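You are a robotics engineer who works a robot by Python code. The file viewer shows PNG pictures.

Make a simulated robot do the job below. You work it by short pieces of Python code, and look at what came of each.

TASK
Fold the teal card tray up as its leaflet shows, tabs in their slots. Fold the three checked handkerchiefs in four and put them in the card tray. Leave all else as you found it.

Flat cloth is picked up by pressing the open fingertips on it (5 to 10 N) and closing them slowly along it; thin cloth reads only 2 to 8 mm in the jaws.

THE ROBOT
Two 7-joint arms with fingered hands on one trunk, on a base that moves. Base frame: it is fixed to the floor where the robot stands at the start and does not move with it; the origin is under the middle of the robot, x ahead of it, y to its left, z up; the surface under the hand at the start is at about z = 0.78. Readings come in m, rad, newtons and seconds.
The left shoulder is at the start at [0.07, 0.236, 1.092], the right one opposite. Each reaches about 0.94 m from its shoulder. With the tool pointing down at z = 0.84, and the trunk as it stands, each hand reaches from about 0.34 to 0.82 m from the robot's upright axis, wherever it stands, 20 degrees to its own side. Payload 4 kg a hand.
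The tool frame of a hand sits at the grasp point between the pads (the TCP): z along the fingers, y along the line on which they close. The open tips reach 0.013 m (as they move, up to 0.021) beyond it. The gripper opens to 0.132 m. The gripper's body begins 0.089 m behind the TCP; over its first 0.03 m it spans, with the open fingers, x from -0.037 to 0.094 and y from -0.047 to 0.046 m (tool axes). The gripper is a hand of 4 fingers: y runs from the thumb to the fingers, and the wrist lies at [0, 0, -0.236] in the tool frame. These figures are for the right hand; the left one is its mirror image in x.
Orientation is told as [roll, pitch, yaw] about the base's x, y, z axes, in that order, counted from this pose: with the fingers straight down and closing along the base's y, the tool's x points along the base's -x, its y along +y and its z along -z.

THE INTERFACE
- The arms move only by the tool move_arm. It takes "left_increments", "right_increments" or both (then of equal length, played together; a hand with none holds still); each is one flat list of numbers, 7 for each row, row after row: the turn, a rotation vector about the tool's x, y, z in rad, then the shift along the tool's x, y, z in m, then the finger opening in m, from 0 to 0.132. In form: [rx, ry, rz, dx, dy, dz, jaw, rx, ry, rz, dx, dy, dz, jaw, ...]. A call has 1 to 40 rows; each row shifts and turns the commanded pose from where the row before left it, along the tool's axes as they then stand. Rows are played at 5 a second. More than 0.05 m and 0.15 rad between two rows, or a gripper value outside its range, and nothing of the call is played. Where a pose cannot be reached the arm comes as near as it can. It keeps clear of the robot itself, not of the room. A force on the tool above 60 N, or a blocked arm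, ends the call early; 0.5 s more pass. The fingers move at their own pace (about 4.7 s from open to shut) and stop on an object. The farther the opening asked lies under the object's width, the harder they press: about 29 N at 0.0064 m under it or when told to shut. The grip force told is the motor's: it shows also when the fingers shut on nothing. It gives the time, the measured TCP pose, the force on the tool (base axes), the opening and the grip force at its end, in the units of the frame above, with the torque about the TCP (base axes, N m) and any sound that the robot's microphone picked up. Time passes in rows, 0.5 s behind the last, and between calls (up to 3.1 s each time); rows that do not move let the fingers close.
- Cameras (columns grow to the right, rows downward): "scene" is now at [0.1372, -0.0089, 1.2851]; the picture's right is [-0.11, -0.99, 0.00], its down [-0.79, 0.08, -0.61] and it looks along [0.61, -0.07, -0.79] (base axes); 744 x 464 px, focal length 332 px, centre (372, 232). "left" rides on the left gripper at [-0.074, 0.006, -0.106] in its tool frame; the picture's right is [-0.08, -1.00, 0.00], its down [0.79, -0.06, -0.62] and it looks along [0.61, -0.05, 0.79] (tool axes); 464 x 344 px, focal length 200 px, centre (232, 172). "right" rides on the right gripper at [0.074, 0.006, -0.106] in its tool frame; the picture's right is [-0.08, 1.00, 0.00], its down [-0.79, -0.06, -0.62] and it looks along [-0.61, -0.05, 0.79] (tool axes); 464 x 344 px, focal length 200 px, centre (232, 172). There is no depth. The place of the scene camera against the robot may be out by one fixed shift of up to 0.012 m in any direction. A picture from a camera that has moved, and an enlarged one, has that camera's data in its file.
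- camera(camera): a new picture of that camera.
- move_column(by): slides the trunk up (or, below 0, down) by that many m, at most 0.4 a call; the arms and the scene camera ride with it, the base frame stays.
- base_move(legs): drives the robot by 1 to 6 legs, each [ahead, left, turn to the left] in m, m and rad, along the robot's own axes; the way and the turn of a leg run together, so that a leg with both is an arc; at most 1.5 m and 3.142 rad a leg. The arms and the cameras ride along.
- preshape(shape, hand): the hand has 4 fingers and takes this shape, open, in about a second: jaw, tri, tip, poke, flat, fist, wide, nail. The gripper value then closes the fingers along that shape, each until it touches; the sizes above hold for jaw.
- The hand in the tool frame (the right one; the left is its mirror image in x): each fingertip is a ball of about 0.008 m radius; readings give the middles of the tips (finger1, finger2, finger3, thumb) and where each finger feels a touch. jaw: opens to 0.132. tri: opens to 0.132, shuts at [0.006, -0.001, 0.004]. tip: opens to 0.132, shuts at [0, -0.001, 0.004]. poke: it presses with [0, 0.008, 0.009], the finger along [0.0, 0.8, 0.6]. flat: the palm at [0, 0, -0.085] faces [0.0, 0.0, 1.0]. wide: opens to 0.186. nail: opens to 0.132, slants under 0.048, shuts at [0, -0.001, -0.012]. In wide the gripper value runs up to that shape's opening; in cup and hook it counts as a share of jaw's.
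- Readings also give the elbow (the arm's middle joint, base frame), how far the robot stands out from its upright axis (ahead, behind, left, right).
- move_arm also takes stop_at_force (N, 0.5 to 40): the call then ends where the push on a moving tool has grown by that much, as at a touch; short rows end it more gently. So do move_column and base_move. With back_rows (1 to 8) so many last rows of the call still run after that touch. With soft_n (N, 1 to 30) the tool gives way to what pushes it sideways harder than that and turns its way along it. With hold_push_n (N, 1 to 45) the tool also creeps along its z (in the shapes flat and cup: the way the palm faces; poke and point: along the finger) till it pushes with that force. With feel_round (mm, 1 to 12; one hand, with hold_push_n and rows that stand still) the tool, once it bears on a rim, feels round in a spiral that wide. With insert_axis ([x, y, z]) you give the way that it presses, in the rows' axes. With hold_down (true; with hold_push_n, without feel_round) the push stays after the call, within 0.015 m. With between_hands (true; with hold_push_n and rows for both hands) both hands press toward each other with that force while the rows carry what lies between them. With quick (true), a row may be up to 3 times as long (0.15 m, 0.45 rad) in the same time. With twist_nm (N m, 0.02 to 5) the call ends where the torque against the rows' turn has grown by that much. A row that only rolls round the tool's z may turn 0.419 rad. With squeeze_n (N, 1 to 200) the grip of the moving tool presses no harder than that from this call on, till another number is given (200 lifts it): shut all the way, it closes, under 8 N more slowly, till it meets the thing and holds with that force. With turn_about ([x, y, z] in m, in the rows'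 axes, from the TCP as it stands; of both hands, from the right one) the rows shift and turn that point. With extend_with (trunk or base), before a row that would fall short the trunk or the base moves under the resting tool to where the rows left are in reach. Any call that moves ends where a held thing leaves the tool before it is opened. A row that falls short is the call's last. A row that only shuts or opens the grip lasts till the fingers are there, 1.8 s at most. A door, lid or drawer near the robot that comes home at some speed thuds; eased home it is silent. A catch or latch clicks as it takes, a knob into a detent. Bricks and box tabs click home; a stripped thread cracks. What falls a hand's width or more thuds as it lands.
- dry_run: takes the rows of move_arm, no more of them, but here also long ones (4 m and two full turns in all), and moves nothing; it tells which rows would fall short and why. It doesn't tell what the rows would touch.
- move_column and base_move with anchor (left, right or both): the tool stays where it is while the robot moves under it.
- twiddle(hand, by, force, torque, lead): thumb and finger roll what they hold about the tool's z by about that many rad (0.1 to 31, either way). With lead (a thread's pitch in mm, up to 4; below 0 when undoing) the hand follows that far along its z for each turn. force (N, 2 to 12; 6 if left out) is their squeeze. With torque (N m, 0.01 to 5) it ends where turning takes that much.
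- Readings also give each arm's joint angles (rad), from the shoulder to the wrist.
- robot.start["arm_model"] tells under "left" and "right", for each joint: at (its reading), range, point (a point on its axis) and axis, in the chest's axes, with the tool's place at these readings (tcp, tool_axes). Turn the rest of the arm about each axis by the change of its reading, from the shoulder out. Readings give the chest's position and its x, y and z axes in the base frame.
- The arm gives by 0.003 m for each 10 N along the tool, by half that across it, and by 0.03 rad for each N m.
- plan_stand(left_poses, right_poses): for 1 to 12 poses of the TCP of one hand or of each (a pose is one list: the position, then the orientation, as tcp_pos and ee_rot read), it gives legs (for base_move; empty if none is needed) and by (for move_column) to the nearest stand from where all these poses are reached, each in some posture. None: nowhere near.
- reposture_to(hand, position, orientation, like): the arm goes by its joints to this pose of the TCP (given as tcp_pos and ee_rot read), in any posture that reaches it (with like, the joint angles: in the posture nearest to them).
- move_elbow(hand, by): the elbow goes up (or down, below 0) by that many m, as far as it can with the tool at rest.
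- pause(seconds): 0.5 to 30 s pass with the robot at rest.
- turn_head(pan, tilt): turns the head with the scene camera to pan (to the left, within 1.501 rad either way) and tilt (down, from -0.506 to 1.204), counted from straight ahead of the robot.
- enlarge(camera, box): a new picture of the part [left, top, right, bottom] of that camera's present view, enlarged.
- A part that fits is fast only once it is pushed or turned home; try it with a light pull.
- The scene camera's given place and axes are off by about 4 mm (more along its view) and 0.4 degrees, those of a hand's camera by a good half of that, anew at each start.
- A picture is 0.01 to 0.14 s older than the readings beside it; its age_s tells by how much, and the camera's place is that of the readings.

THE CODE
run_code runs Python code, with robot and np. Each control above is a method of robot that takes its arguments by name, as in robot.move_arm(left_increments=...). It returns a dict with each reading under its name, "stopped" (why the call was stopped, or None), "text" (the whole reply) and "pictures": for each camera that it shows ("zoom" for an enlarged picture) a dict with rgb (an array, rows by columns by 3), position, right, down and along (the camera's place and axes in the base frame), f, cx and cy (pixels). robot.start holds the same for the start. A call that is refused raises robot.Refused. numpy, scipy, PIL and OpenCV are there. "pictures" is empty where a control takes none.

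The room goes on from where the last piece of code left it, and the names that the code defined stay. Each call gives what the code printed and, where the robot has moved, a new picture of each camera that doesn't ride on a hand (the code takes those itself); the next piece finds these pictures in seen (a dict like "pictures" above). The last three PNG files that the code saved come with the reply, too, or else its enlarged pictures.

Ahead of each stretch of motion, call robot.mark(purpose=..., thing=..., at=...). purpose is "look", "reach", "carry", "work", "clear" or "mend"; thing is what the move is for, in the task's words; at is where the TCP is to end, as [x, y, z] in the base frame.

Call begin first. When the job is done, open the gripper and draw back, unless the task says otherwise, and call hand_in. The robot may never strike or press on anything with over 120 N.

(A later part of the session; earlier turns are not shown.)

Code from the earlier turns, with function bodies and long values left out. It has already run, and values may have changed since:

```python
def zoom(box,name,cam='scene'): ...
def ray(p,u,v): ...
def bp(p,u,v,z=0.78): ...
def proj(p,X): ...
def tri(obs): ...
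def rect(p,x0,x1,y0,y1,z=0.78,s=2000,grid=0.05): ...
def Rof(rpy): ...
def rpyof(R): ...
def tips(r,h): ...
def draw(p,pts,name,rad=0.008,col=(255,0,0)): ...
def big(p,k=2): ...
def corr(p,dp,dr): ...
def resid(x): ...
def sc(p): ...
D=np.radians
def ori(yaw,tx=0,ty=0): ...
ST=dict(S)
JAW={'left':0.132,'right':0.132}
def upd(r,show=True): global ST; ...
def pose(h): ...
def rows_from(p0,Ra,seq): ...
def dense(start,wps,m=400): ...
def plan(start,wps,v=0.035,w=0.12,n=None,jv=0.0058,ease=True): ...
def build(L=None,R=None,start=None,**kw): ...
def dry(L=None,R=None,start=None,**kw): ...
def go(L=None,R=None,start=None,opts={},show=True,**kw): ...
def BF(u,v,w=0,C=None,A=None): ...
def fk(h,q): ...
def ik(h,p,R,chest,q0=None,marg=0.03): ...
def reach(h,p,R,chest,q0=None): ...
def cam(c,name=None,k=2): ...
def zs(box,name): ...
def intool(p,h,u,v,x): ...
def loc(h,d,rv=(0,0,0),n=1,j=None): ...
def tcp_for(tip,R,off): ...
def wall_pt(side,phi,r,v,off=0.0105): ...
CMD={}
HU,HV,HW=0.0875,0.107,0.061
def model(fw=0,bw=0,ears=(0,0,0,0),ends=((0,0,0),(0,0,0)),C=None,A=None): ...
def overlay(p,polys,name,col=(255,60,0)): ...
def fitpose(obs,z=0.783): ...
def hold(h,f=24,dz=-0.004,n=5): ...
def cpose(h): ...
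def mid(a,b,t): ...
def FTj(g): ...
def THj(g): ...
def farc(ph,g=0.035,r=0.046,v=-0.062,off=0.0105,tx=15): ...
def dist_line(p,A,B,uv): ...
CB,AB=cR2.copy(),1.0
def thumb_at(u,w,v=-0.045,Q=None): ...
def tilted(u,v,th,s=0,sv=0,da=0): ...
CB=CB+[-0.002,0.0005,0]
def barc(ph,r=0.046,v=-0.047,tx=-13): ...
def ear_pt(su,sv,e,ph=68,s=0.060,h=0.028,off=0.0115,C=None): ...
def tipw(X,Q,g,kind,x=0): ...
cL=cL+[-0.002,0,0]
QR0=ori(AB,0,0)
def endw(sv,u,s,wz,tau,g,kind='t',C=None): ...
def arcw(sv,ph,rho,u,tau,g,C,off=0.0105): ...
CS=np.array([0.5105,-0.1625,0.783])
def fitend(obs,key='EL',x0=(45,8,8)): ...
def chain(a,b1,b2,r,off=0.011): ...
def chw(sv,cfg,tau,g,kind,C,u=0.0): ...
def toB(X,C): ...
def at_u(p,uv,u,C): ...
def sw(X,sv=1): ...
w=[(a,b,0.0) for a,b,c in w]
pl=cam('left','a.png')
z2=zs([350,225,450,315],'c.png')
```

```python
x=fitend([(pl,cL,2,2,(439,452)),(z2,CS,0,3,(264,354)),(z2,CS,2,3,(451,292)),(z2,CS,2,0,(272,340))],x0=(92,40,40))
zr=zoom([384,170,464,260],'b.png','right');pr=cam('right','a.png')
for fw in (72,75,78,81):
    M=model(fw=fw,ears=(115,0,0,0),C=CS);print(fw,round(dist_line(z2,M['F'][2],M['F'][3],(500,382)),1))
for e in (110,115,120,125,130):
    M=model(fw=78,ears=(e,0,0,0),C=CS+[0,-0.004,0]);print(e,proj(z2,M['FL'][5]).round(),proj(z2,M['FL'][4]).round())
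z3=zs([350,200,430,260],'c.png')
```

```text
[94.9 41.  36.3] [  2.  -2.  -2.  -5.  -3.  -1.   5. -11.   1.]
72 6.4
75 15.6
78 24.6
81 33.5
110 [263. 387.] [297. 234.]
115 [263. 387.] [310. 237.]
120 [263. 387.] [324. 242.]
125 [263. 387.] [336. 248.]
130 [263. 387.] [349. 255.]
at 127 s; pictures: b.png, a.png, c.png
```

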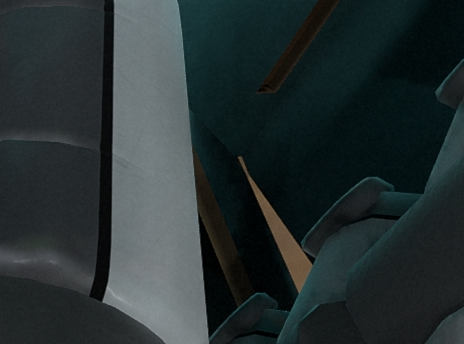

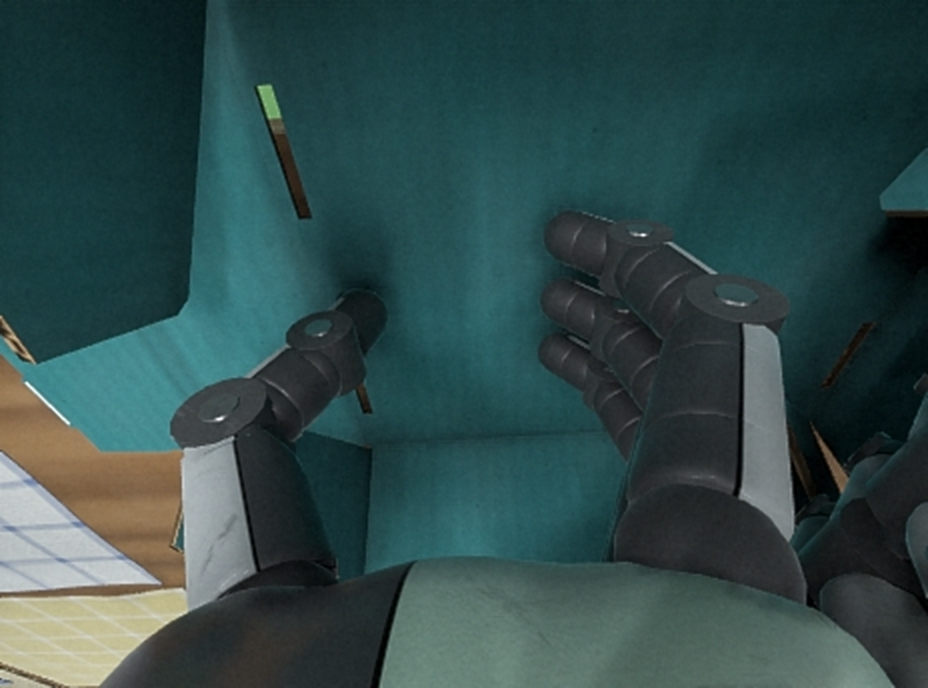

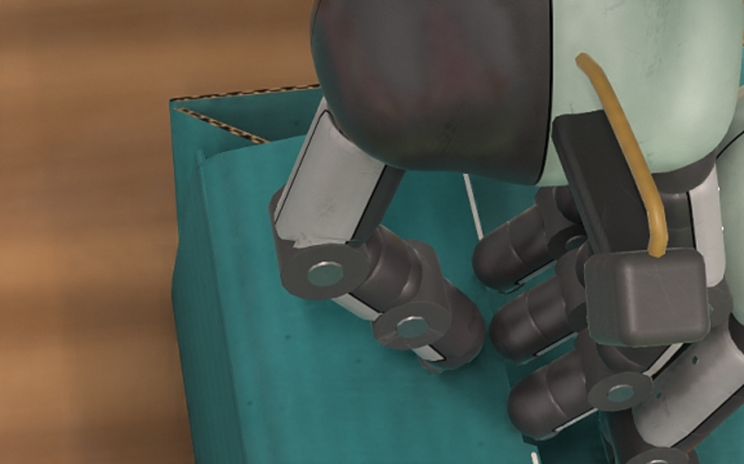

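```python
def simulate(path,ph0=65,e0=70,state=None,mu=0.4,kw=0.0044,ke=0.0011,H=0.063,steps=260,verbose=False):
    kw*=57.3;ke*=57.3
    S_=np.array([0.02,0.03,0.04,0.05,0.058,0.07,0.083,0.083,0.079]);Dd=np.array([0.058,0.058,0.058,0.058,0.058,0.052,0.046,0.006,0.002])
    def pts(ph,e):
        d=np.array([np.cos(ph),0,np.sin(ph)]);n=np.array([-np.sin(ph),0,np.cos(ph)]);t=np.array([0,1,0])*np.cos(e)+n*np.sin(e)
        P=np.array([HU,-0.003,0.001])+Dd[:,None]*d+S_[:,None]*t
        dd=np.array([-np.sin(ph),0,np.cos(ph)]);dn=-d
        J1=Dd[:,None]*dd+S_[:,None]*dn*np.sin(e);J2=S_[:,None]*(-np.array([0,1,0])*np.sin(e)+n*np.cos(e))
        return P,J1,J2
    def prof(c):
        a,b,cc=D(c[0]),D(c[0]+c[1]/2),D(c[0]+c[1]);o=np.zeros(2);out=[]
        for ang,l in((a,H),(b,0.007),(cc,0.058)):
            t=np.array([np.cos(ang),np.sin(ang)]);out.append((o.copy(),t,np.array([-t[1],t[0]]),l));o=o+l*t
        return out
    q=np.array(state if state is not None else (ph0,e0))*np.pi/180;q0=D([ph0,e0]);KC=3000;br={};res=[]
    path=np.array(path,float)
    for c0,c1 in zip(path[:-1],path[1:]):
        for k in range(steps):
            c=c0+(c1-c0)*(k+1)/steps;pf=prof(c)
            P,J1,J2=pts(*q);tau=-np.array([kw,ke])*(q-q0);K=np.diag([kw,ke])+0.0;N=0
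            for j,(o,t,n,l) in enumerate(pf+[(np.array([-0.2,0]),np.array([1.,0]),np.array([0,1.]),0.2)]):
                rel=P[:,1:]-o;al=rel@t;pen=(0.0012 if j<3 else 0)-rel@n
                for i in range(len(P)):
                    key=(j,i)
                    if pen[i]>0 and pen[i]<0.006 and -0.001<al[i]<l+0.001 and abs(P[i,0])<0.088:
                        J=np.stack([J1[i],J2[i]],1);n3=np.r_[0,n];t3=np.r_[0,t];fn=KC*pen[i];N+=fn
                        x=np.array([P[i,0],al[i]]);an=br.get(key,x);ft=-KC*(x-an);m=np.linalg.norm(ft)
                        if m>mu*fn: ft*=mu*fn/m;an=x+ft/KC
                        br[key]=an;F=fn*n3+np.array([ft[0],0,0])+ft[1]*t3;tau+=J.T@F;K+=KC*J.T@J*0.7
                    else: br.pop(key,None)
            q=q+np.linalg.solve(K+np.diag([0.6,0.4]),tau)
        res.append((tuple(c1),np.degrees(q).round(0).tolist(),round(N,1)))
    return res
for ph0 in(69,64):
    print(ph0);[print('  ',x) for x in simulate([(43,20),(75,20),(99,19),(94,52),(95,77)],ph0,steps=600)]
```

```text
69
   ((np.float64(75.0), np.float64(20.0)), [66.0, 82.0], np.float64(0.3))
   ((np.float64(99.0), np.float64(19.0)), [68.0, 107.0], np.float64(1.6))
   ((np.float64(94.0), np.float64(52.0)), [70.0, 105.0], np.float64(1.2))
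   ((np.float64(95.0), np.float64(77.0)), [77.0, 111.0], np.float64(3.0))
64
   ((np.float64(75.0), np.float64(20.0)), [61.0, 81.0], np.float64(0.3))
   ((np.float64(99.0), np.float64(19.0)), [63.0, 107.0], np.float64(1.6))
   ((np.float64(94.0), np.float64(52.0)), [66.0, 108.0], np.float64(1.5))
   ((np.float64(95.0), np.float64(77.0)), [74.0, 118.0], np.float64(4.7))
at 127 s; pictures: none, as the robot has not moved
```

```python
p0,Q0,_=CMD['left']
Lw=[(p0+[0,0.0085,0.0005],Q0,0.0)]
robot.mark(purpose='mend',thing='left ears of the teal card tray',at=[float(v) for v in BF(0.121,-0.08,0.045)])
r=go(L=Lw,start={'left':CMD['left']},v=0.004,ease=False);CMD['left']=Lw[-1]
p,R=cpose('right');pm=pose('right')[0]
gq=0.04
Rw=[(pm+[0,-0.006,0.012],R,0.05),(BF(0,-0.082,0.055),QR0,0.044),(BF(0.05,-0.088,0.10),QR0,gq),(BF(0.14,-0.08,0.088),QR0,gq),(BF(0.156,-0.075,0.047),QR0,gq)]
dry(None,Rw+[(BF(0.121,-0.075,0.047),QR0,gq)])
r=go(None,Rw,start={'right':(p,R,0.052)},v=0.022);CMD['right']=Rw[-1]
z2=zs([350,190,510,320],'a.png');pr=cam('right');overlay(pr,model(fw=70,bw=64,ears=(120,70,135,68)),'b.png')
```

```text
t=127.8 stop=None
 l p=[ 0.5088 -0.1165  0.8718] rpy=[  -0.3    0.1 -179.3] F=[-0.8, -4.0, 9.3] gap=0.0061 gf=4.5
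 r p=[ 0.5153 -0.2133  0.7997] rpy=[ 0.7 -0.5  1.2] F=[-2.6, 1.9, 26.0] gap=0.0521 gf=0.2
  | left_touch: [[-0.0228, 0.0059, 0.0099], [-0.0002, 0.0063, 0.0094], [0.0233, 0.006, 0.0096], [0.0, -0.0084, 0.0129]]
  | right_touch: [[0.0226, 0.0339, 0.0141], [-0.0014, 0.0331, 0.0146], [-0.0244, 0.0346, 0.0132], [-0.0004, -0.0401, 0.0142]]
  | left joints allow a turn about the tool's z of: [2.269, -0.873]
11 rows: every row is in reach
right fingertips at the last pose, as now bent (base frame): [[0.611, -0.202, 0.814], [0.634, -0.201, 0.814], [0.657, -0.201, 0.814], [0.635, -0.271, 0.817]]
t=131.1 stop=None
 l p=[ 0.5104 -0.1161  0.8702] rpy=[  -0.4    0.  -179.3] F=[-0.6, -2.3, 6.1] gap=0.0057 gf=4.9
 r p=[ 0.6695 -0.2346  0.8316] rpy=[-0.2  0.4  0.8] F=[-0.3, 0.1, 0.1] gap=0.0414 gf=0.0
  | left_touch: [[-0.0224, 0.0044, 0.0103], [0.0, 0.0051, 0.009], [0.0234, 0.0053, 0.0101], [0.0006, -0.0081, 0.0127]]
  | right joints allow a turn about the tool's z of: [2.443, -3.84]
at 131 s; pictures: scene, a.png, b.png
```

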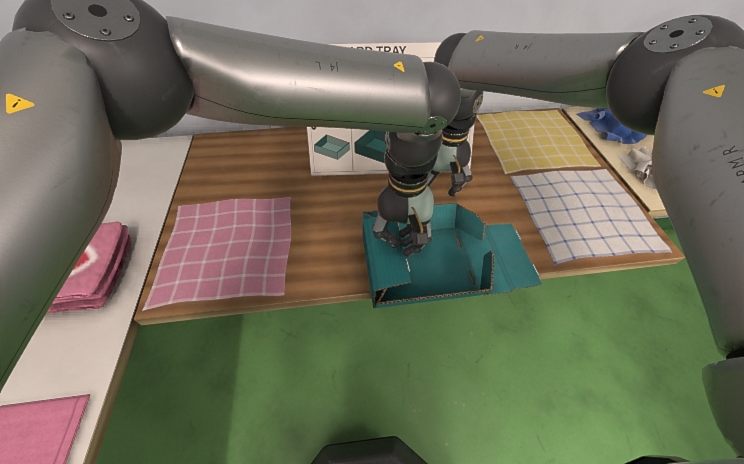

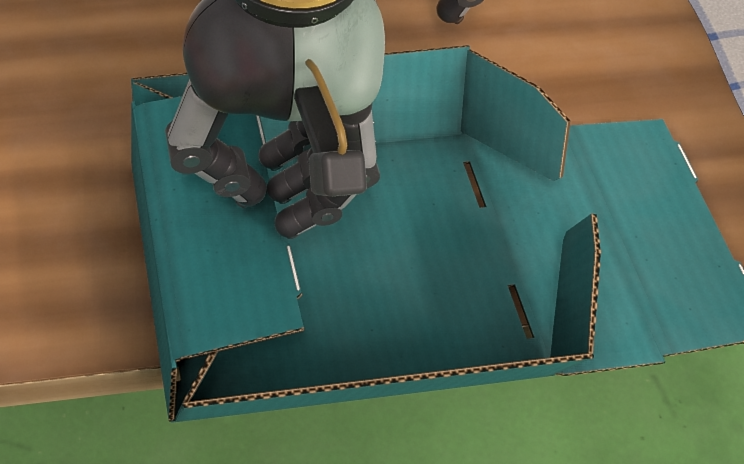

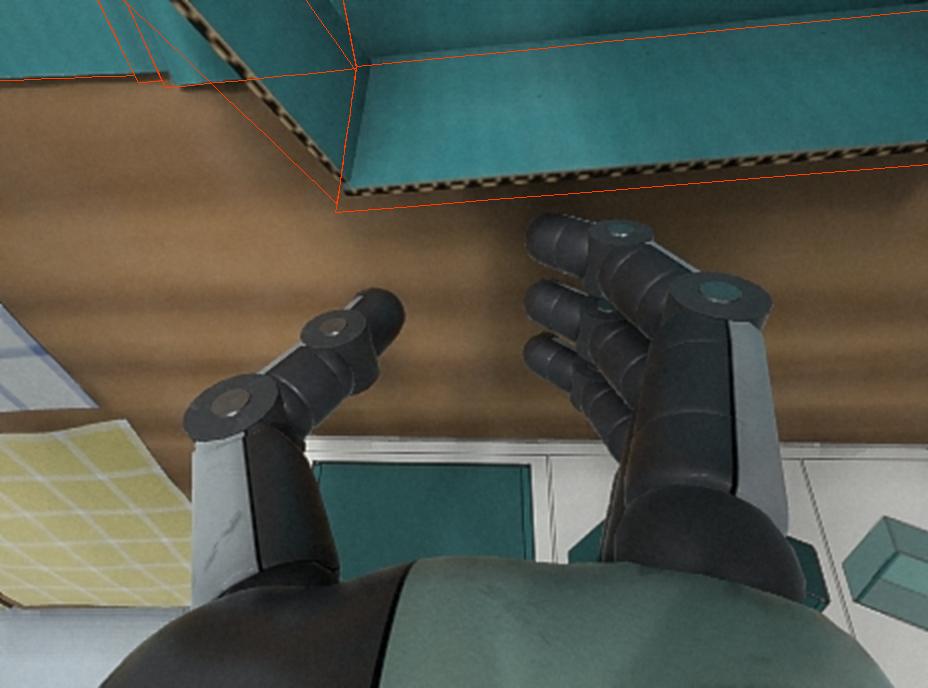

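```python
Rw=[(BF(0.1225,-0.072,0.048),QR0,gq)]
r=go(None,Rw,start={'right':CMD['right']},v=0.007,ease=False);CMD['right']=Rw[-1]
z2=zs([350,190,510,320],'a.png');pr=cam('right');overlay(pr,model(fw=70,bw=90,ears=(120,70,90,68)),'b.png')
```

```text
t=132.6 stop=None
 l p=[ 0.5104 -0.1156  0.8697] rpy=[  -0.5    0.  -179.3] F=[-1.2, -1.6, 5.5] gap=0.0055 gf=5.2
 r p=[ 0.636  -0.2316  0.834 ] rpy=[-0.1  0.3  0.7] F=[1.5, -0.8, 0.8] gap=0.0409 gf=0.1
  | left_touch: [[-0.0225, 0.0047, 0.0108], [0.0003, 0.0054, 0.0114], [0.024, 0.0048, 0.0109], [0.0007, -0.0103, 0.013]]
  | right_touch: [[0.0306, 0.0415, -0.0121], -, -, -]
  | right joints allow a turn about the tool's z of: [2.269, -4.014]
at 133 s; pictures: scene, a.png, b.png
```

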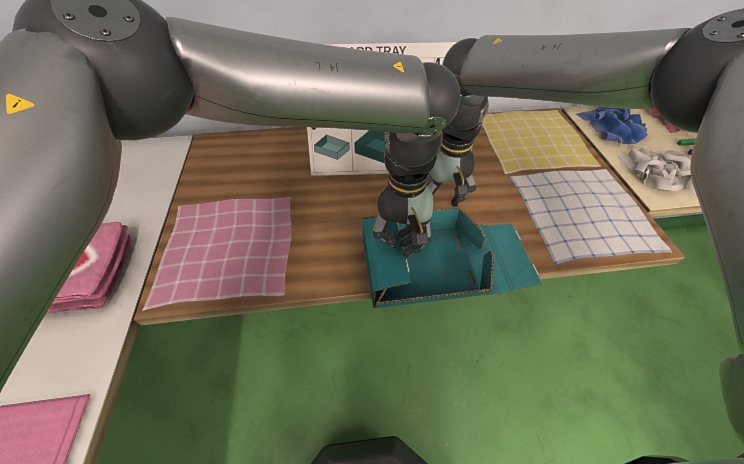

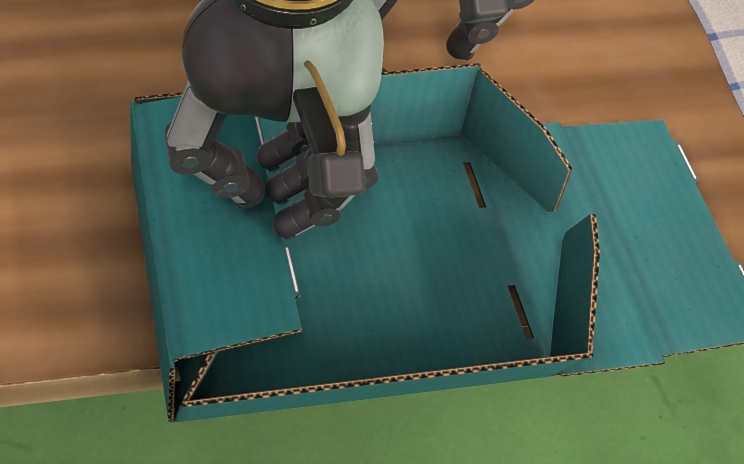

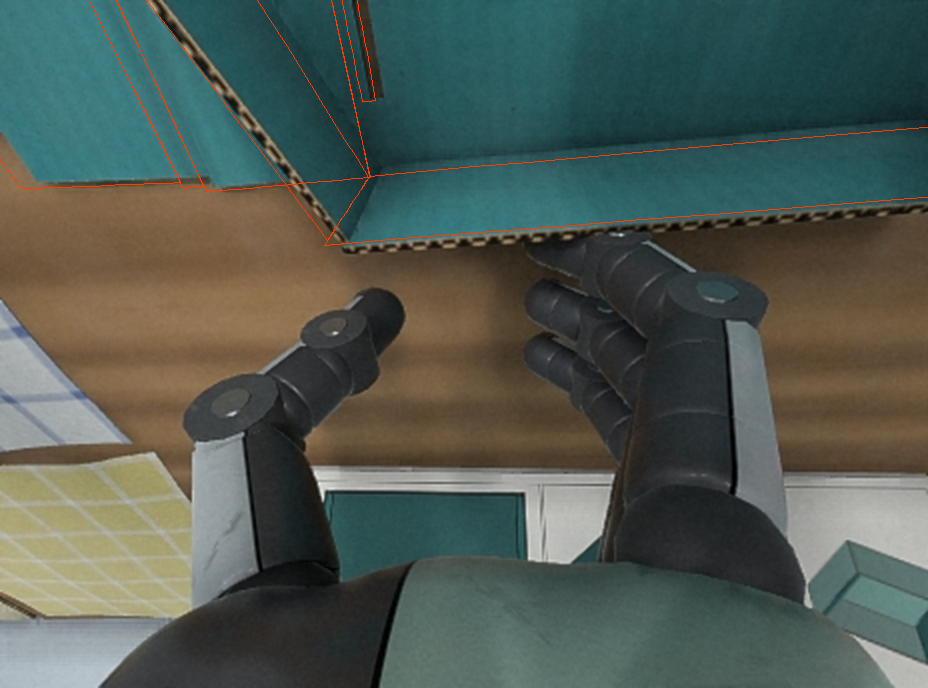

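```python
Rw=[(BF(0.140,-0.076,0.062),QR0,gq),(BF(0.115,-0.09,0.10),QR0,gq),(BF(0.0,-0.10,0.105),QR0,gq),(BF(-0.13,-0.085,0.095),QR0,gq),(BF(-0.156,-0.075,0.05),QR0,gq)]
robot.mark(purpose='mend',thing='left ears of the teal card tray',at=[float(v) for v in BF(-0.1225,-0.072,0.048)])
dry(None,Rw)
r=go(None,Rw,start={'right':CMD['right']},v=0.028);CMD['right']=Rw[-1]
z2=zs([350,190,510,320],'a.png');pr=cam('right');overlay(pr,model(fw=70,bw=85,ears=(120,70,90,68)),'b.png')
```

```text
13 rows: every row is in reach
right fingertips at the last pose, as now bent (base frame): [[0.334, -0.21, 0.829], [0.357, -0.209, 0.83], [0.38, -0.209, 0.83], [0.358, -0.267, 0.832]]
t=136.2 stop=None
 l p=[ 0.5105 -0.1152  0.8689] rpy=[  -0.4    0.  -179.2] F=[-0.7, -1.7, 3.4] gap=0.0014 gf=15.6
 r p=[ 0.3564 -0.2393  0.8368] rpy=[-0.2  0.5  0.7] F=[-0.5, 0.3, 0.1] gap=0.0414 gf=0.0
  | left_touch: [[-0.0256, 0.003, 0.012], -, [0.0227, 0.0019, 0.0117], -]
  | right joints allow a turn about the tool's z of: [1.571, -4.363]
at 136 s; pictures: scene, a.png, b.png
```

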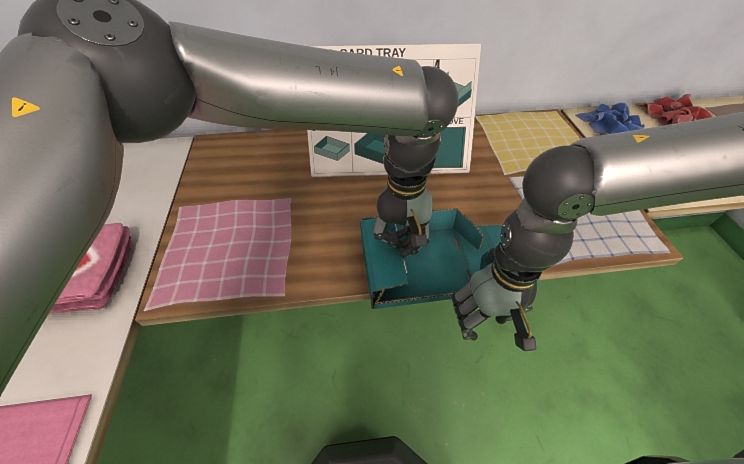

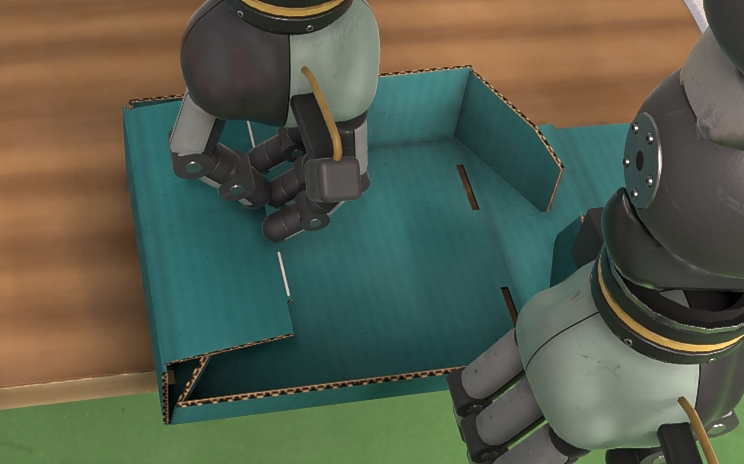

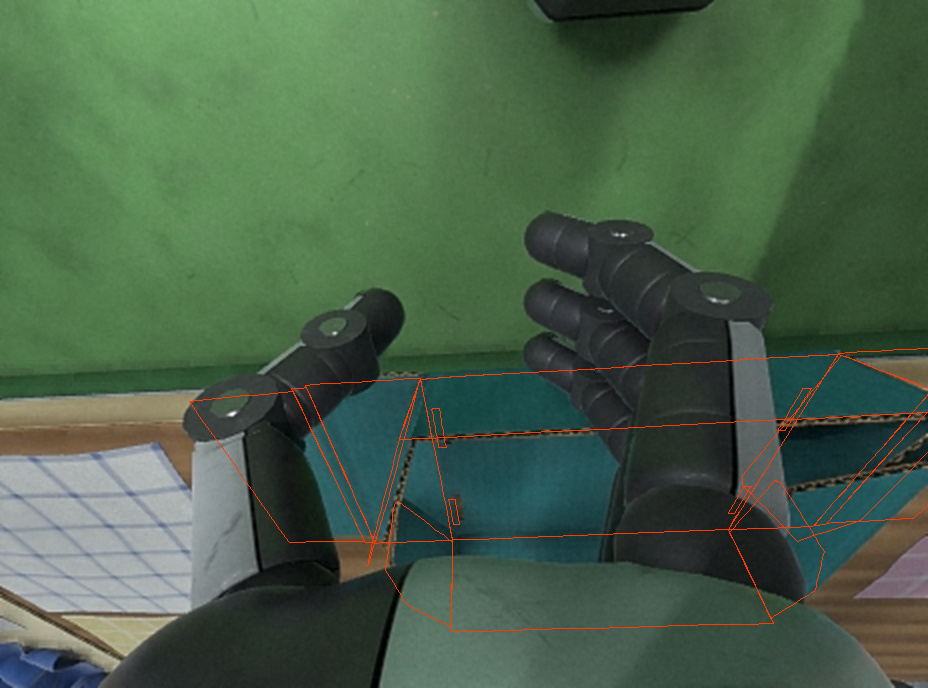

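```python
print(bp(pr,412,438,0.7855+0.057),BF(-0.108,-0.104,0.057))
s_=[bp(z2,460,165,0.783),bp(z2,476,209,0.783),bp(z2,505,288,0.783)];print(s_)
csn,an=fitpose([(z2,460,165,(0.064,-0.1018)),(z2,476,209,(0.029,-0.1018)),(z2,505,288,(-0.029,-0.1018)),(z2,167,422,(-0.089,0.1095))])
print(csn-CS)
```

```text
[ 0.4061 -0.2628  0.8425] [ 0.4067 -0.2649  0.8425]
[array([ 0.5772, -0.2574,  0.783 ]), array([ 0.5427, -0.2584,  0.783 ]), array([ 0.4853, -0.2601,  0.783 ])]
fit [ 0.5122 -0.1579  1.1328] res mm [ 0.9 -1.   0.5 -0.8 -0.1 -0.1 -1.3  1.9]
[0.0017 0.0046 0.    ]
at 136 s; pictures: none, as the robot has not moved
```

```python
dd=np.array([0.001,0.0045,0]);CB=CB+dd;cL=cL+dd;CS=CS+dd
Qc=ori(90+AB,-20,10)
TH0=BF(-0.036,-0.076,0.0095)
Rw=[(BF(-0.145,-0.085,0.095),ori(35,0,4),0.058),tipw(TH0+[-0.008,-0.006,0.075],ori(80,-14,9),0.078,'t'),tipw(TH0+[0,0,0.004],Qc,0.082,'t')]
robot.mark(purpose='mend',thing='front wall of the teal card tray',at=[float(v) for v in Rw[-1][0]])
dry(None,Rw)
r=go(None,Rw,start={'right':CMD['right']},v=0.02,opts=dict(squeeze_n=200));CMD['right']=Rw[-1]
print([toB(t,CB) for t in tips(ST,'right')])
z2=zs([350,190,510,320],'a.png');pr=cam('right');overlay(pr,model(fw=70,bw=87,ears=(120,70,90,68)),'b.png')
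```

```text
17 rows: every row is in reach
right fingertips at the last pose, as now bent (base frame): [[0.406, -0.257, 0.82], [0.406, -0.234, 0.824], [0.407, -0.211, 0.828], [0.462, -0.232, 0.807]]
t=140.2 stop=None
 l p=[ 0.5105 -0.1149  0.8687] rpy=[  -0.5    0.  -179.2] F=[-0.8, -1.2, 2.9] gap=0.0014 gf=15.0
 r p=[ 0.4321 -0.2365  0.8205] rpy=[20.6 -9.7 88.9] F=[-0.4, 0.2, -0.1] gap=0.0798 gf=0.2
  | left_touch: [[-0.0278, 0.0016, 0.0118], -, [0.0222, 0.0009, 0.0114], -]
  | right joints allow a turn about the tool's z of: [3.665, -2.443]
[array([-0.1316, -0.1039,  0.043 ]), array([-0.13  , -0.0807,  0.0468]), array([-0.1291, -0.0585,  0.0513]), array([-0.0368, -0.079 ,  0.0152])]
at 140 s; pictures: scene, a.png, b.png
```

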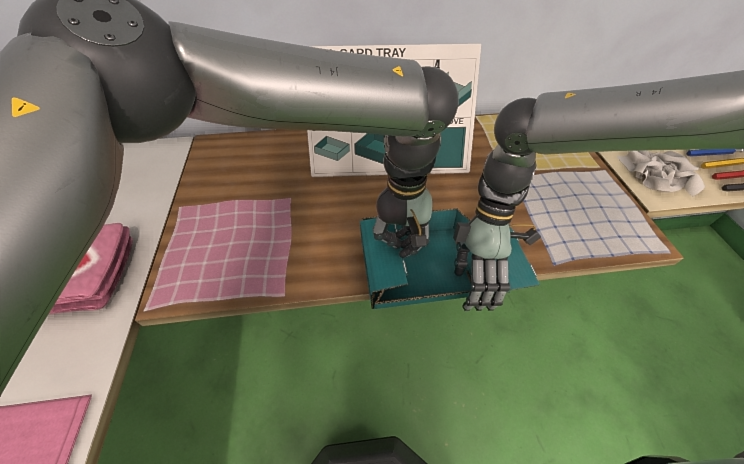

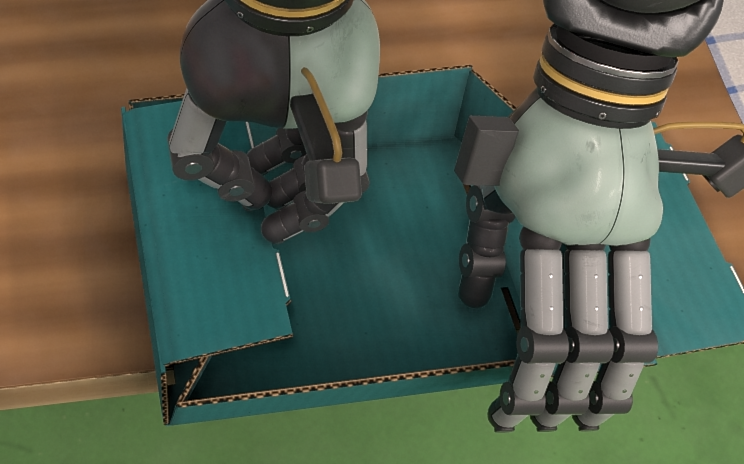

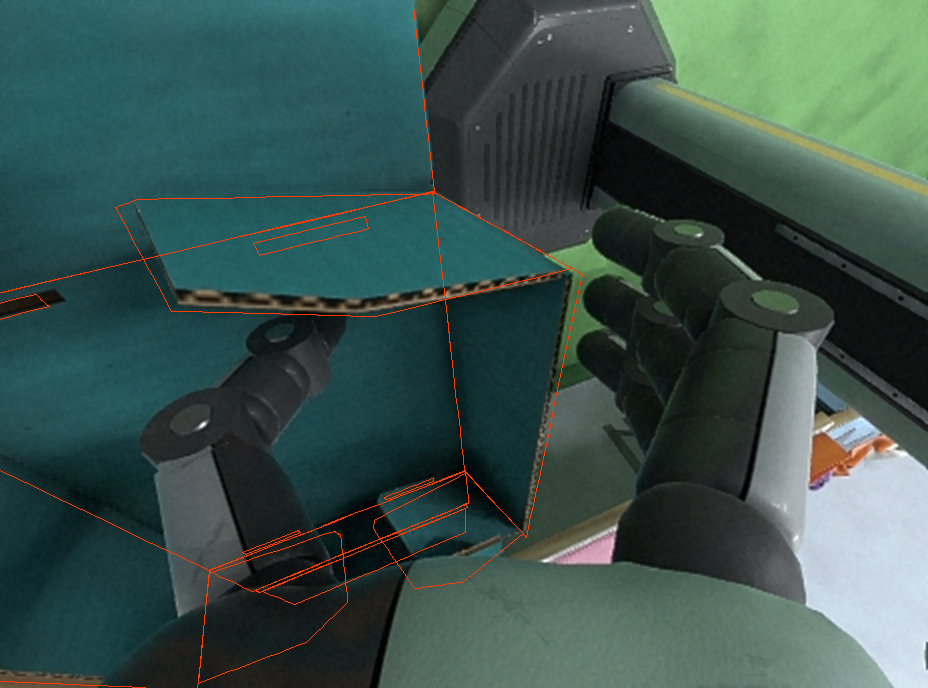

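```python
r=upd(robot.move_arm(right_increments=loc('right',[0,0.003,-0.007],n=2)+loc('right',[0,0,0],n=4),hold_push_n=15))
print([toB(t,CB) for t in tips(ST,'right')])
n=7;g0=0.082;g1=0.052;rows=[]
for i in range(n): rows+=[0,0,0,0,-(g0-g1)/2/n,0,g0+(g1-g0)*(i+1)/n]
r=upd(robot.move_arm(right_increments=rows));JAW['right']=g1
print([toB(t,CB) for t in tips(ST,'right')])
z2=zs([350,190,510,320],'a.png');pr=cam('right');overlay(pr,model(fw=90,bw=87,ears=(90,70,90,68)),'b.png')
```

```text
t=141.9 stop=None
 l p=[ 0.5102 -0.1147  0.8687] rpy=[  -0.4    0.  -179.2] F=[0.2, -1.5, 3.1] gap=0.0013 gf=15.3
 r p=[ 0.433  -0.2351  0.8161] rpy=[18.9 -9.3 88.6] F=[-1.9, -5.9, 17.9] gap=0.0809 gf=0.0
  | left_touch: [[-0.0259, 0.0012, 0.0121], -, [0.0209, 0.0017, 0.0119], -]
  | right_touch: [-, -, -, [0.0065, -0.0539, 0.0137]]
  | right joints allow a turn about the tool's z of: [3.665, -2.443]
[array([-0.1311, -0.1019,  0.0374]), array([-0.1294, -0.0787,  0.041 ]), array([-0.1284, -0.0565,  0.0454]), array([-0.0388, -0.0787,  0.0112])]
t=143.8 stop=None
 l p=[ 0.5104 -0.1143  0.8685] rpy=[  -0.4    0.  -179.2] F=[0.4, -0.7, 2.4] gap=0.0013 gf=15.6
 r p=[ 0.4441 -0.2321  0.8088] rpy=[20.4 -9.7 88.9] F=[-4.2, -0.4, 9.5] gap=0.0483 gf=0.1
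  | left_touch: [[-0.0273, 0.0012, 0.0117], -, [0.0202, 0.0016, 0.0122], -]
  | right_touch: [-, [0.0, 0.0413, -0.0223], [-0.0232, 0.0415, -0.019], [0.0058, -0.0308, 0.0128]]
  | right joints allow a turn about the tool's z of: [3.665, -2.443]
[array([-0.1052, -0.0985,  0.0261]), array([-0.1048, -0.076 ,  0.0305]), array([-0.1048, -0.0543,  0.0348]), array([-0.0443, -0.0758,  0.0112])]
at 144 s; pictures: scene, a.png, b.png
```

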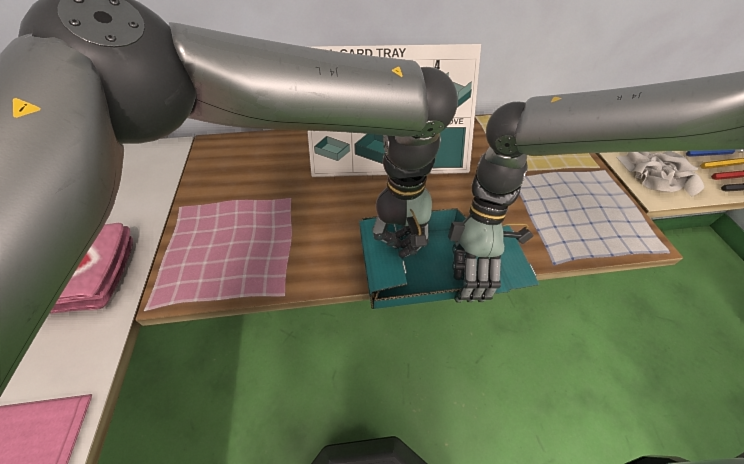

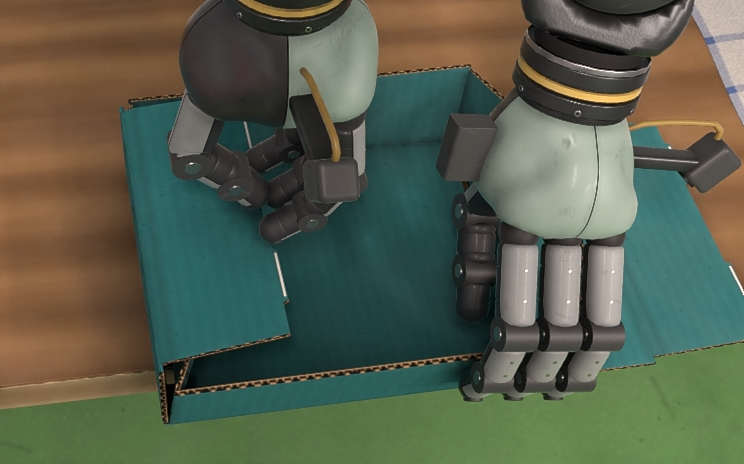

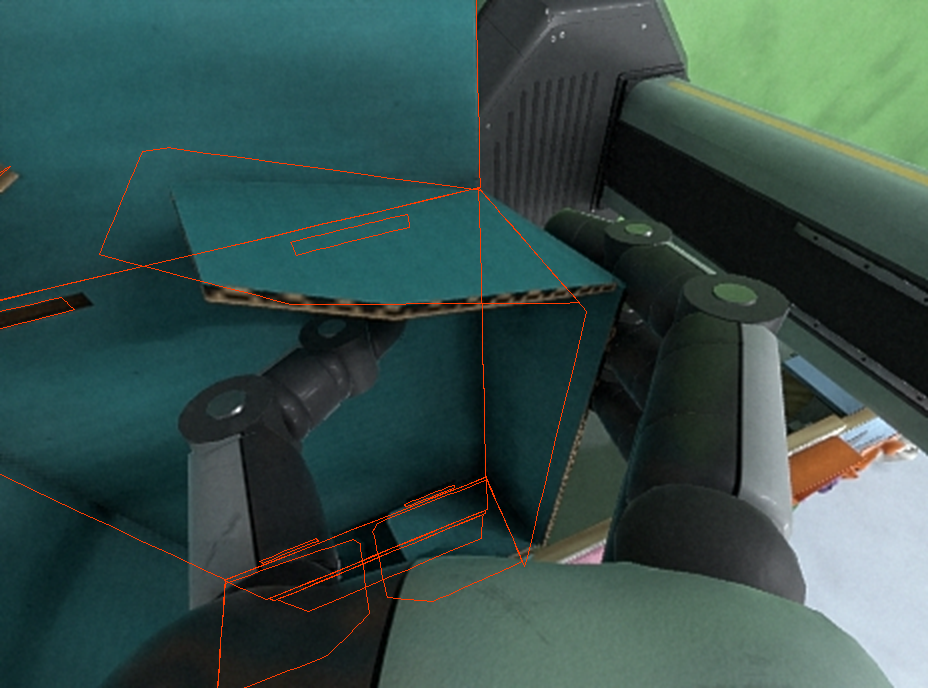

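```python
n=3;g0=0.052;g1=0.044;rows=[]
for i in range(n): rows+=[0,0,0,0,-0.0048/n,0.0022/n,g0+(g1-g0)*(i+1)/n]
r=upd(robot.move_arm(right_increments=rows));JAW['right']=g1
print([toB(t,CB) for t in tips(ST,'right')])
z2=zs([350,190,510,320],'a.png');pr=cam('right');overlay(pr,model(fw=90,bw=87,ears=(90,70,90,68)),'b.png');pl=cam('left','c.png')
```

```text
t=145.0 stop=None
 l p=[ 0.5099 -0.1143  0.8686] rpy=[  -0.4    0.  -179.2] F=[1.1, -1.0, 2.3] gap=0.0012 gf=15.5
 r p=[ 0.4463 -0.2318  0.8082] rpy=[20.2 -9.7 89. ] F=[-7.7, -2.1, 19.4] gap=0.0413 gf=0.1
  | left_touch: [[-0.0282, 0.001, 0.0116], -, [0.0202, 0.0005, 0.012], -]
  | right_touch: [-, -, [-0.023, 0.0246, 0.0032], [0.006, -0.0283, 0.0132]]
  | right joints allow a turn about the tool's z of: [3.665, -2.443]
[array([-0.0999, -0.0978,  0.0239]), array([-0.0991, -0.0759,  0.0295]), array([-0.0983, -0.0534,  0.0316]), array([-0.0445, -0.0744,  0.0118])]
at 145 s; pictures: scene, a.png, b.png, c.png
```

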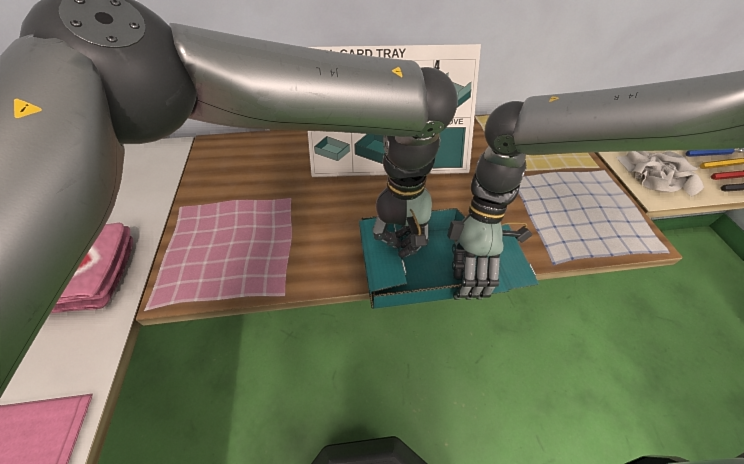

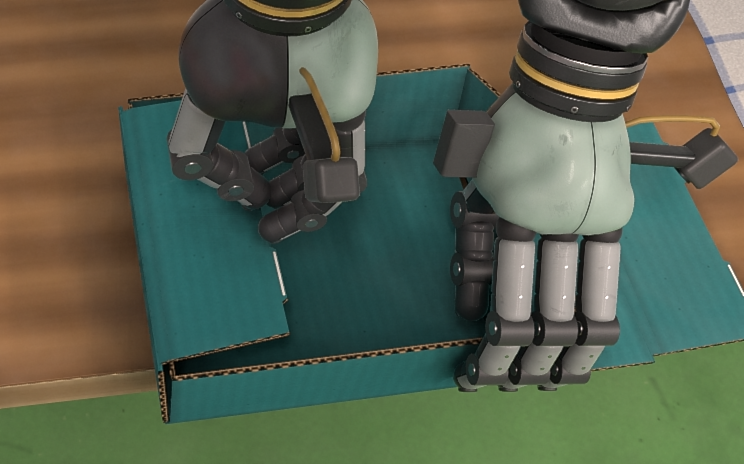

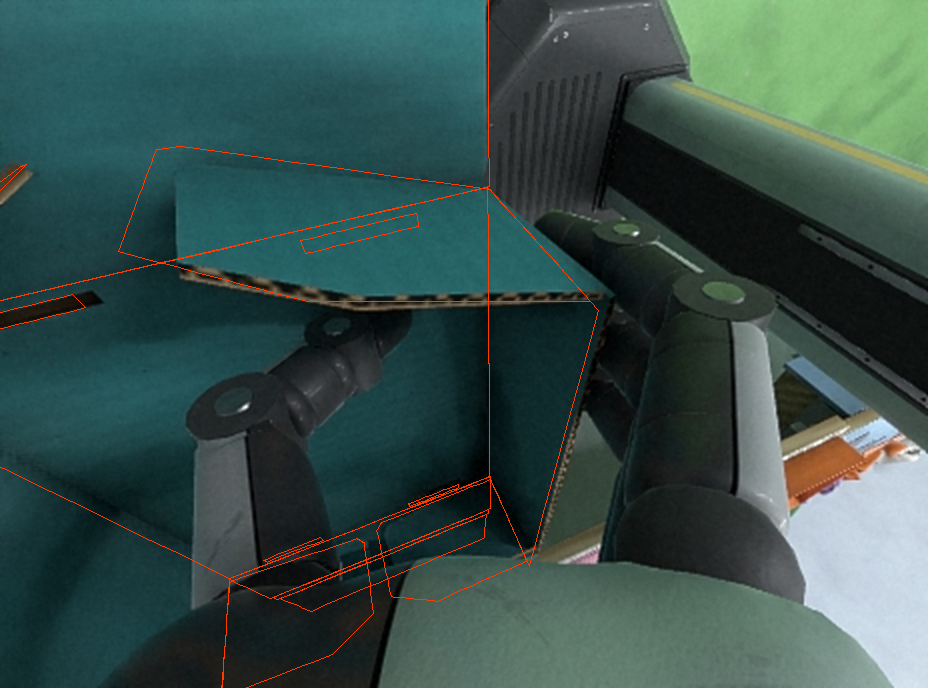

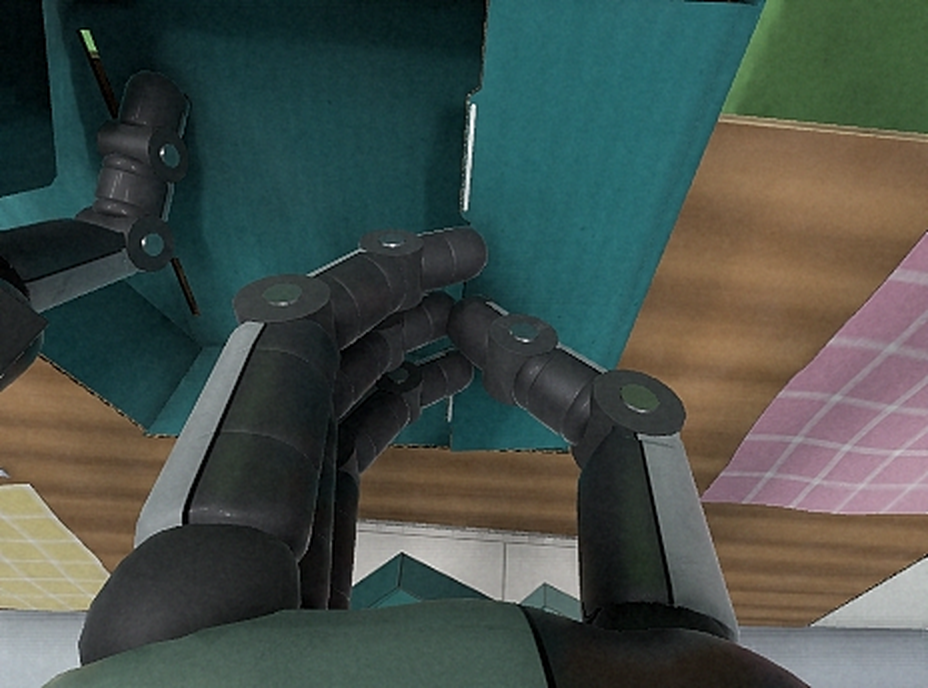

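```python
print([sw(t) for t in toB(tips(ST,'left'),cL)])
p,R=cpose('left')
uL=toB(p,cL)[0]
w=[endw(1,uL,-0.052,0.0785,-3,0.014,'f',cL),endw(1,uL,-0.046,0.0780,-6,0.032,'f',cL),endw(1,uL,-0.045,0.0765,-6,0.052,'f',cL)]
robot.mark(purpose='work',thing='left end wall of the teal card tray',at=[float(v) for v in endw(1,0,-0.018,0.024,0,0.012,'f',cL)[0]])
dry(w)
r=go(L=w,start={'left':(p,R,0.0)},v=0.005,jv=0.005,ease=False,opts=dict(squeeze_n=200));CMD['left']=w[-1]
print([sw(t) for t in toB(tips(ST,'left'),cL)])
z2=zs([350,190,510,320],'a.png');pl=cam('left','c.png')
```

```text
[array([-0.0241, -0.0632,  0.0812]), array([-0.0009, -0.069 ,  0.0794]), array([ 0.0219, -0.0623,  0.0819]), array([-0.0001, -0.0575,  0.0854])]
11 rows: every row is in reach
left fingertips at the last pose, as now bent (base frame): [[0.485, -0.067, 0.865], [0.509, -0.073, 0.863], [0.531, -0.066, 0.865], [0.508, -0.061, 0.869]]
t=148.1 stop=None
 l p=[ 0.5084 -0.0647  0.8711] rpy=[  -5.9    0.2 -178.8] F=[-0.2, -0.4, 1.8] gap=0.0540 gf=0.0
 r p=[ 0.4466 -0.2316  0.8091] rpy=[20.1 -9.6 88.9] F=[-8.8, -1.9, 22.2] gap=0.0430 gf=0.1
  | left_touch: [[-0.0237, 0.0373, 0.0121], [0.0012, 0.0372, 0.0114], [0.0228, 0.0358, 0.0124], -]
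  | right_touch: [-, -, [-0.0241, 0.0228, 0.0017], [0.0054, -0.0308, 0.0147]]
  | left joints allow a turn about the tool's z of: [2.618, -1.571]
[array([-0.0252, -0.0469,  0.0774]), array([-0.0017, -0.047 ,  0.0772]), array([ 0.0213, -0.0461,  0.0775]), array([-0.0015,  0.0243,  0.0862])]
at 148 s; pictures: scene, a.png, c.png
```

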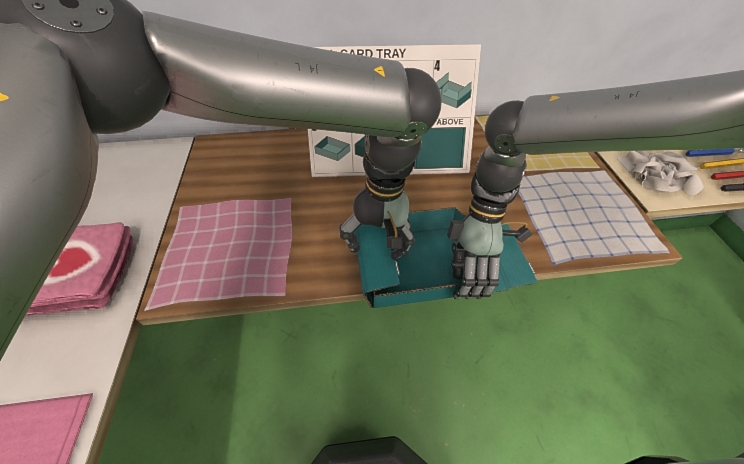

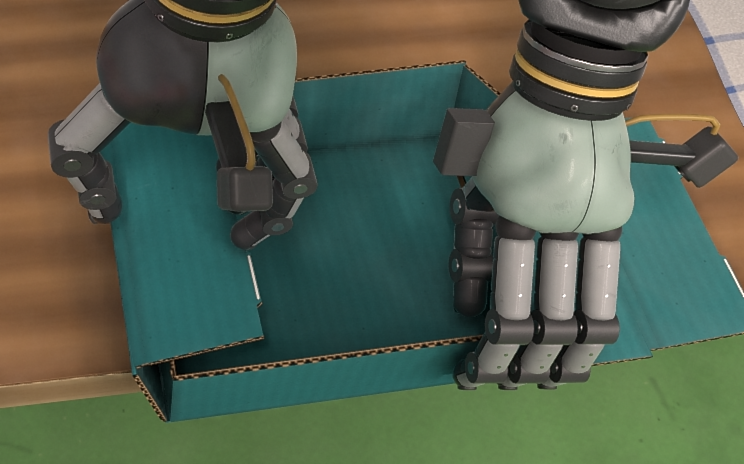

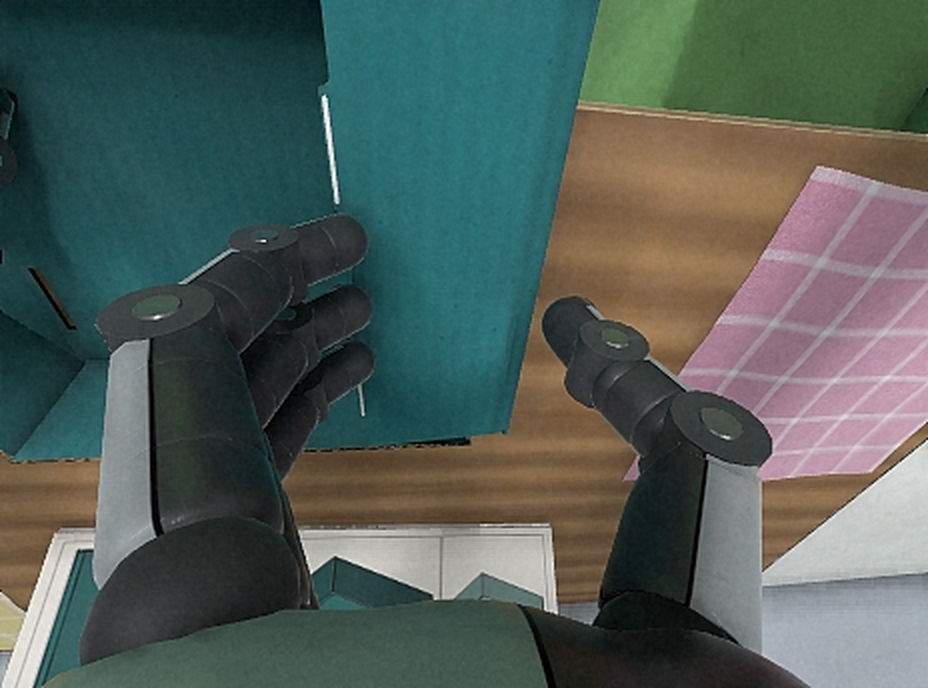

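```python
x=fitend([(pl,cL,2,2,(368,444)),(pl,cL,0,2,(510,431)),(z2,CS,0,3,(134,374)),(z2,CS,2,3,(263,339))],x0=(75,50,50))
M=model(ends=(x,(0,0,0)),C=cL);print([sw(toB(M[k][3],cL)) for k in('EL0','EL1','EL2')])
w=[endw(1,uL,-0.045,0.0763,0,0.064,'f',cL),endw(1,uL,-0.045,0.0760,7,0.066,'f',cL),endw(1,uL,-0.045,0.0757,13,0.066,'f',cL)]
r=go(L=w,start={'left':CMD['left']},v=0.005,w=0.06,jv=0.005,ease=False);CMD['left']=w[-1]
print([sw(t) for t in toB(tips(ST,'left'),cL)])
pl=cam('left','b.png')
```

```text
[73.  55.5 48.8] [ 3. -0. -7.  2. -1. -0. -3. -1.  2.]
[array([-0.088 ,  0.0184,  0.0602]), array([-0.086 ,  0.0134,  0.0665]), array([-0.081 , -0.0475,  0.0693])]
t=150.2 stop=None
 l p=[ 0.5085 -0.0575  0.8576] rpy=[  13.1   -0.1 -178.8] F=[0.1, -0.6, 2.7] gap=0.0658 gf=0.2
 r p=[ 0.4467 -0.2316  0.8092] rpy=[20.1 -9.6 88.9] F=[-8.6, -1.3, 21.4] gap=0.0435 gf=0.1
  | left_touch: [[-0.0273, 0.0434, 0.0137], -, [0.0228, 0.0396, 0.012], -]
  | right_touch: [-, -, [-0.0238, 0.0229, 0.0019], [0.0062, -0.0299, 0.014]]
  | left joints allow a turn about the tool's z of: [4.887, -1.571]
[array([-0.0245, -0.0461,  0.0774]), array([-0.0009, -0.0445,  0.0777]), array([ 0.022 , -0.0447,  0.0762]), array([-0.0022,  0.0368,  0.0595])]
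at 150 s; pictures: scene, b.png
```

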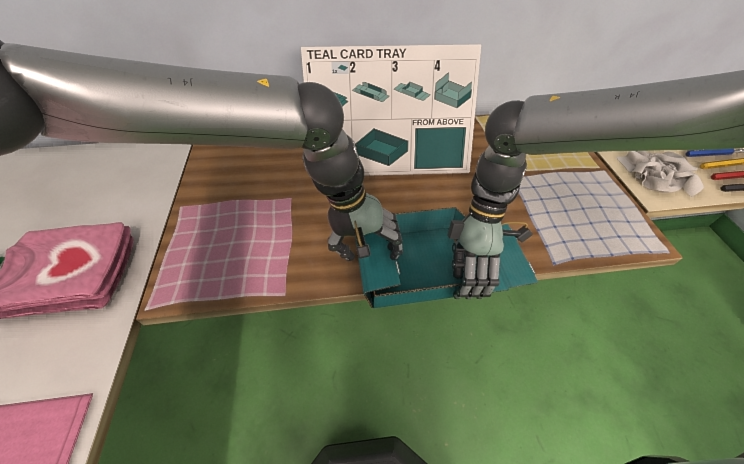

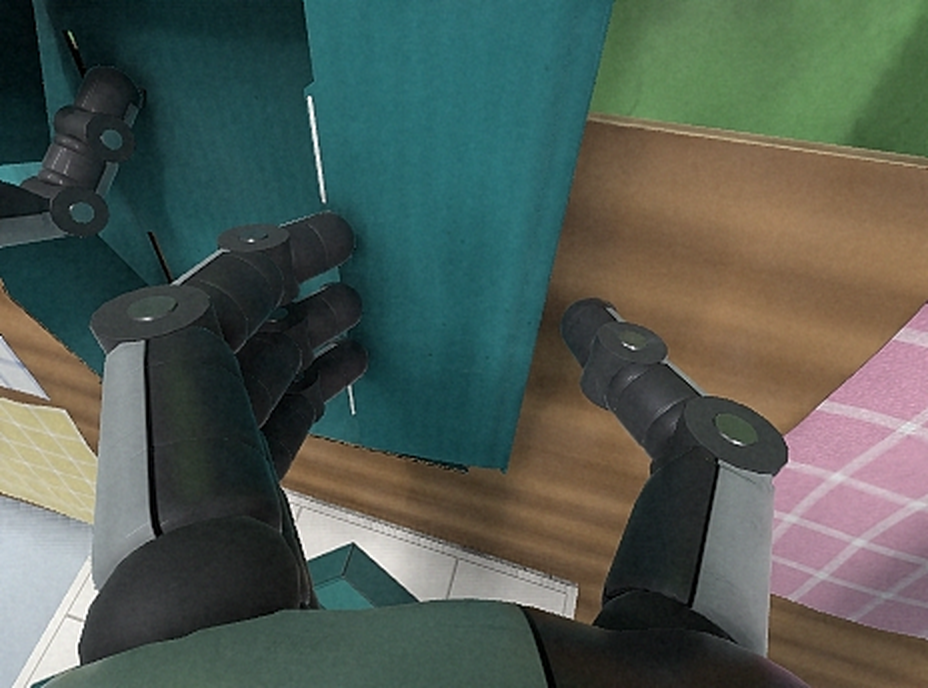

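```python
w=[endw(1,uL,-0.0455,0.0755,17,0.055,'f',cL),endw(1,uL,-0.046,0.0750,20,0.044,'f',cL)]
r=go(L=w,start={'left':CMD['left']},v=0.005,w=0.06,jv=0.004,ease=False);CMD['left']=w[-1]
print([sw(t) for t in toB(tips(ST,'left'),cL)])
pl=cam('left','b.png');z2=zs([350,190,510,320],'a.png')
```

```text
t=151.7 stop=None
 l p=[ 0.5091 -0.0679  0.8584] rpy=[  19.4   -0.2 -178.8] F=[0.2, 1.4, 9.0] gap=0.0573 gf=29.1
 r p=[ 0.4463 -0.2314  0.8087] rpy=[20.1 -9.6 88.9] F=[-8.6, -2.5, 20.0] gap=0.0449 gf=0.1
  | left_touch: [[-0.0268, 0.0395, 0.0136], [-0.0031, 0.0402, 0.0139], [0.0208, 0.0394, 0.0142], [-0.0008, -0.0281, 0.0042]]
  | right_touch: [-, -, [-0.0241, 0.0238, 0.0021], [0.0058, -0.0305, 0.0136]]
  | left joints allow a turn about the tool's z of: [4.887, -1.745]
[array([-0.0238, -0.0532,  0.0824]), array([ 0.0001, -0.0521,  0.0815]), array([ 0.0229, -0.0526,  0.0829]), array([-0.0012,  0.0182,  0.0607])]
at 152 s; pictures: scene, b.png, a.png
```

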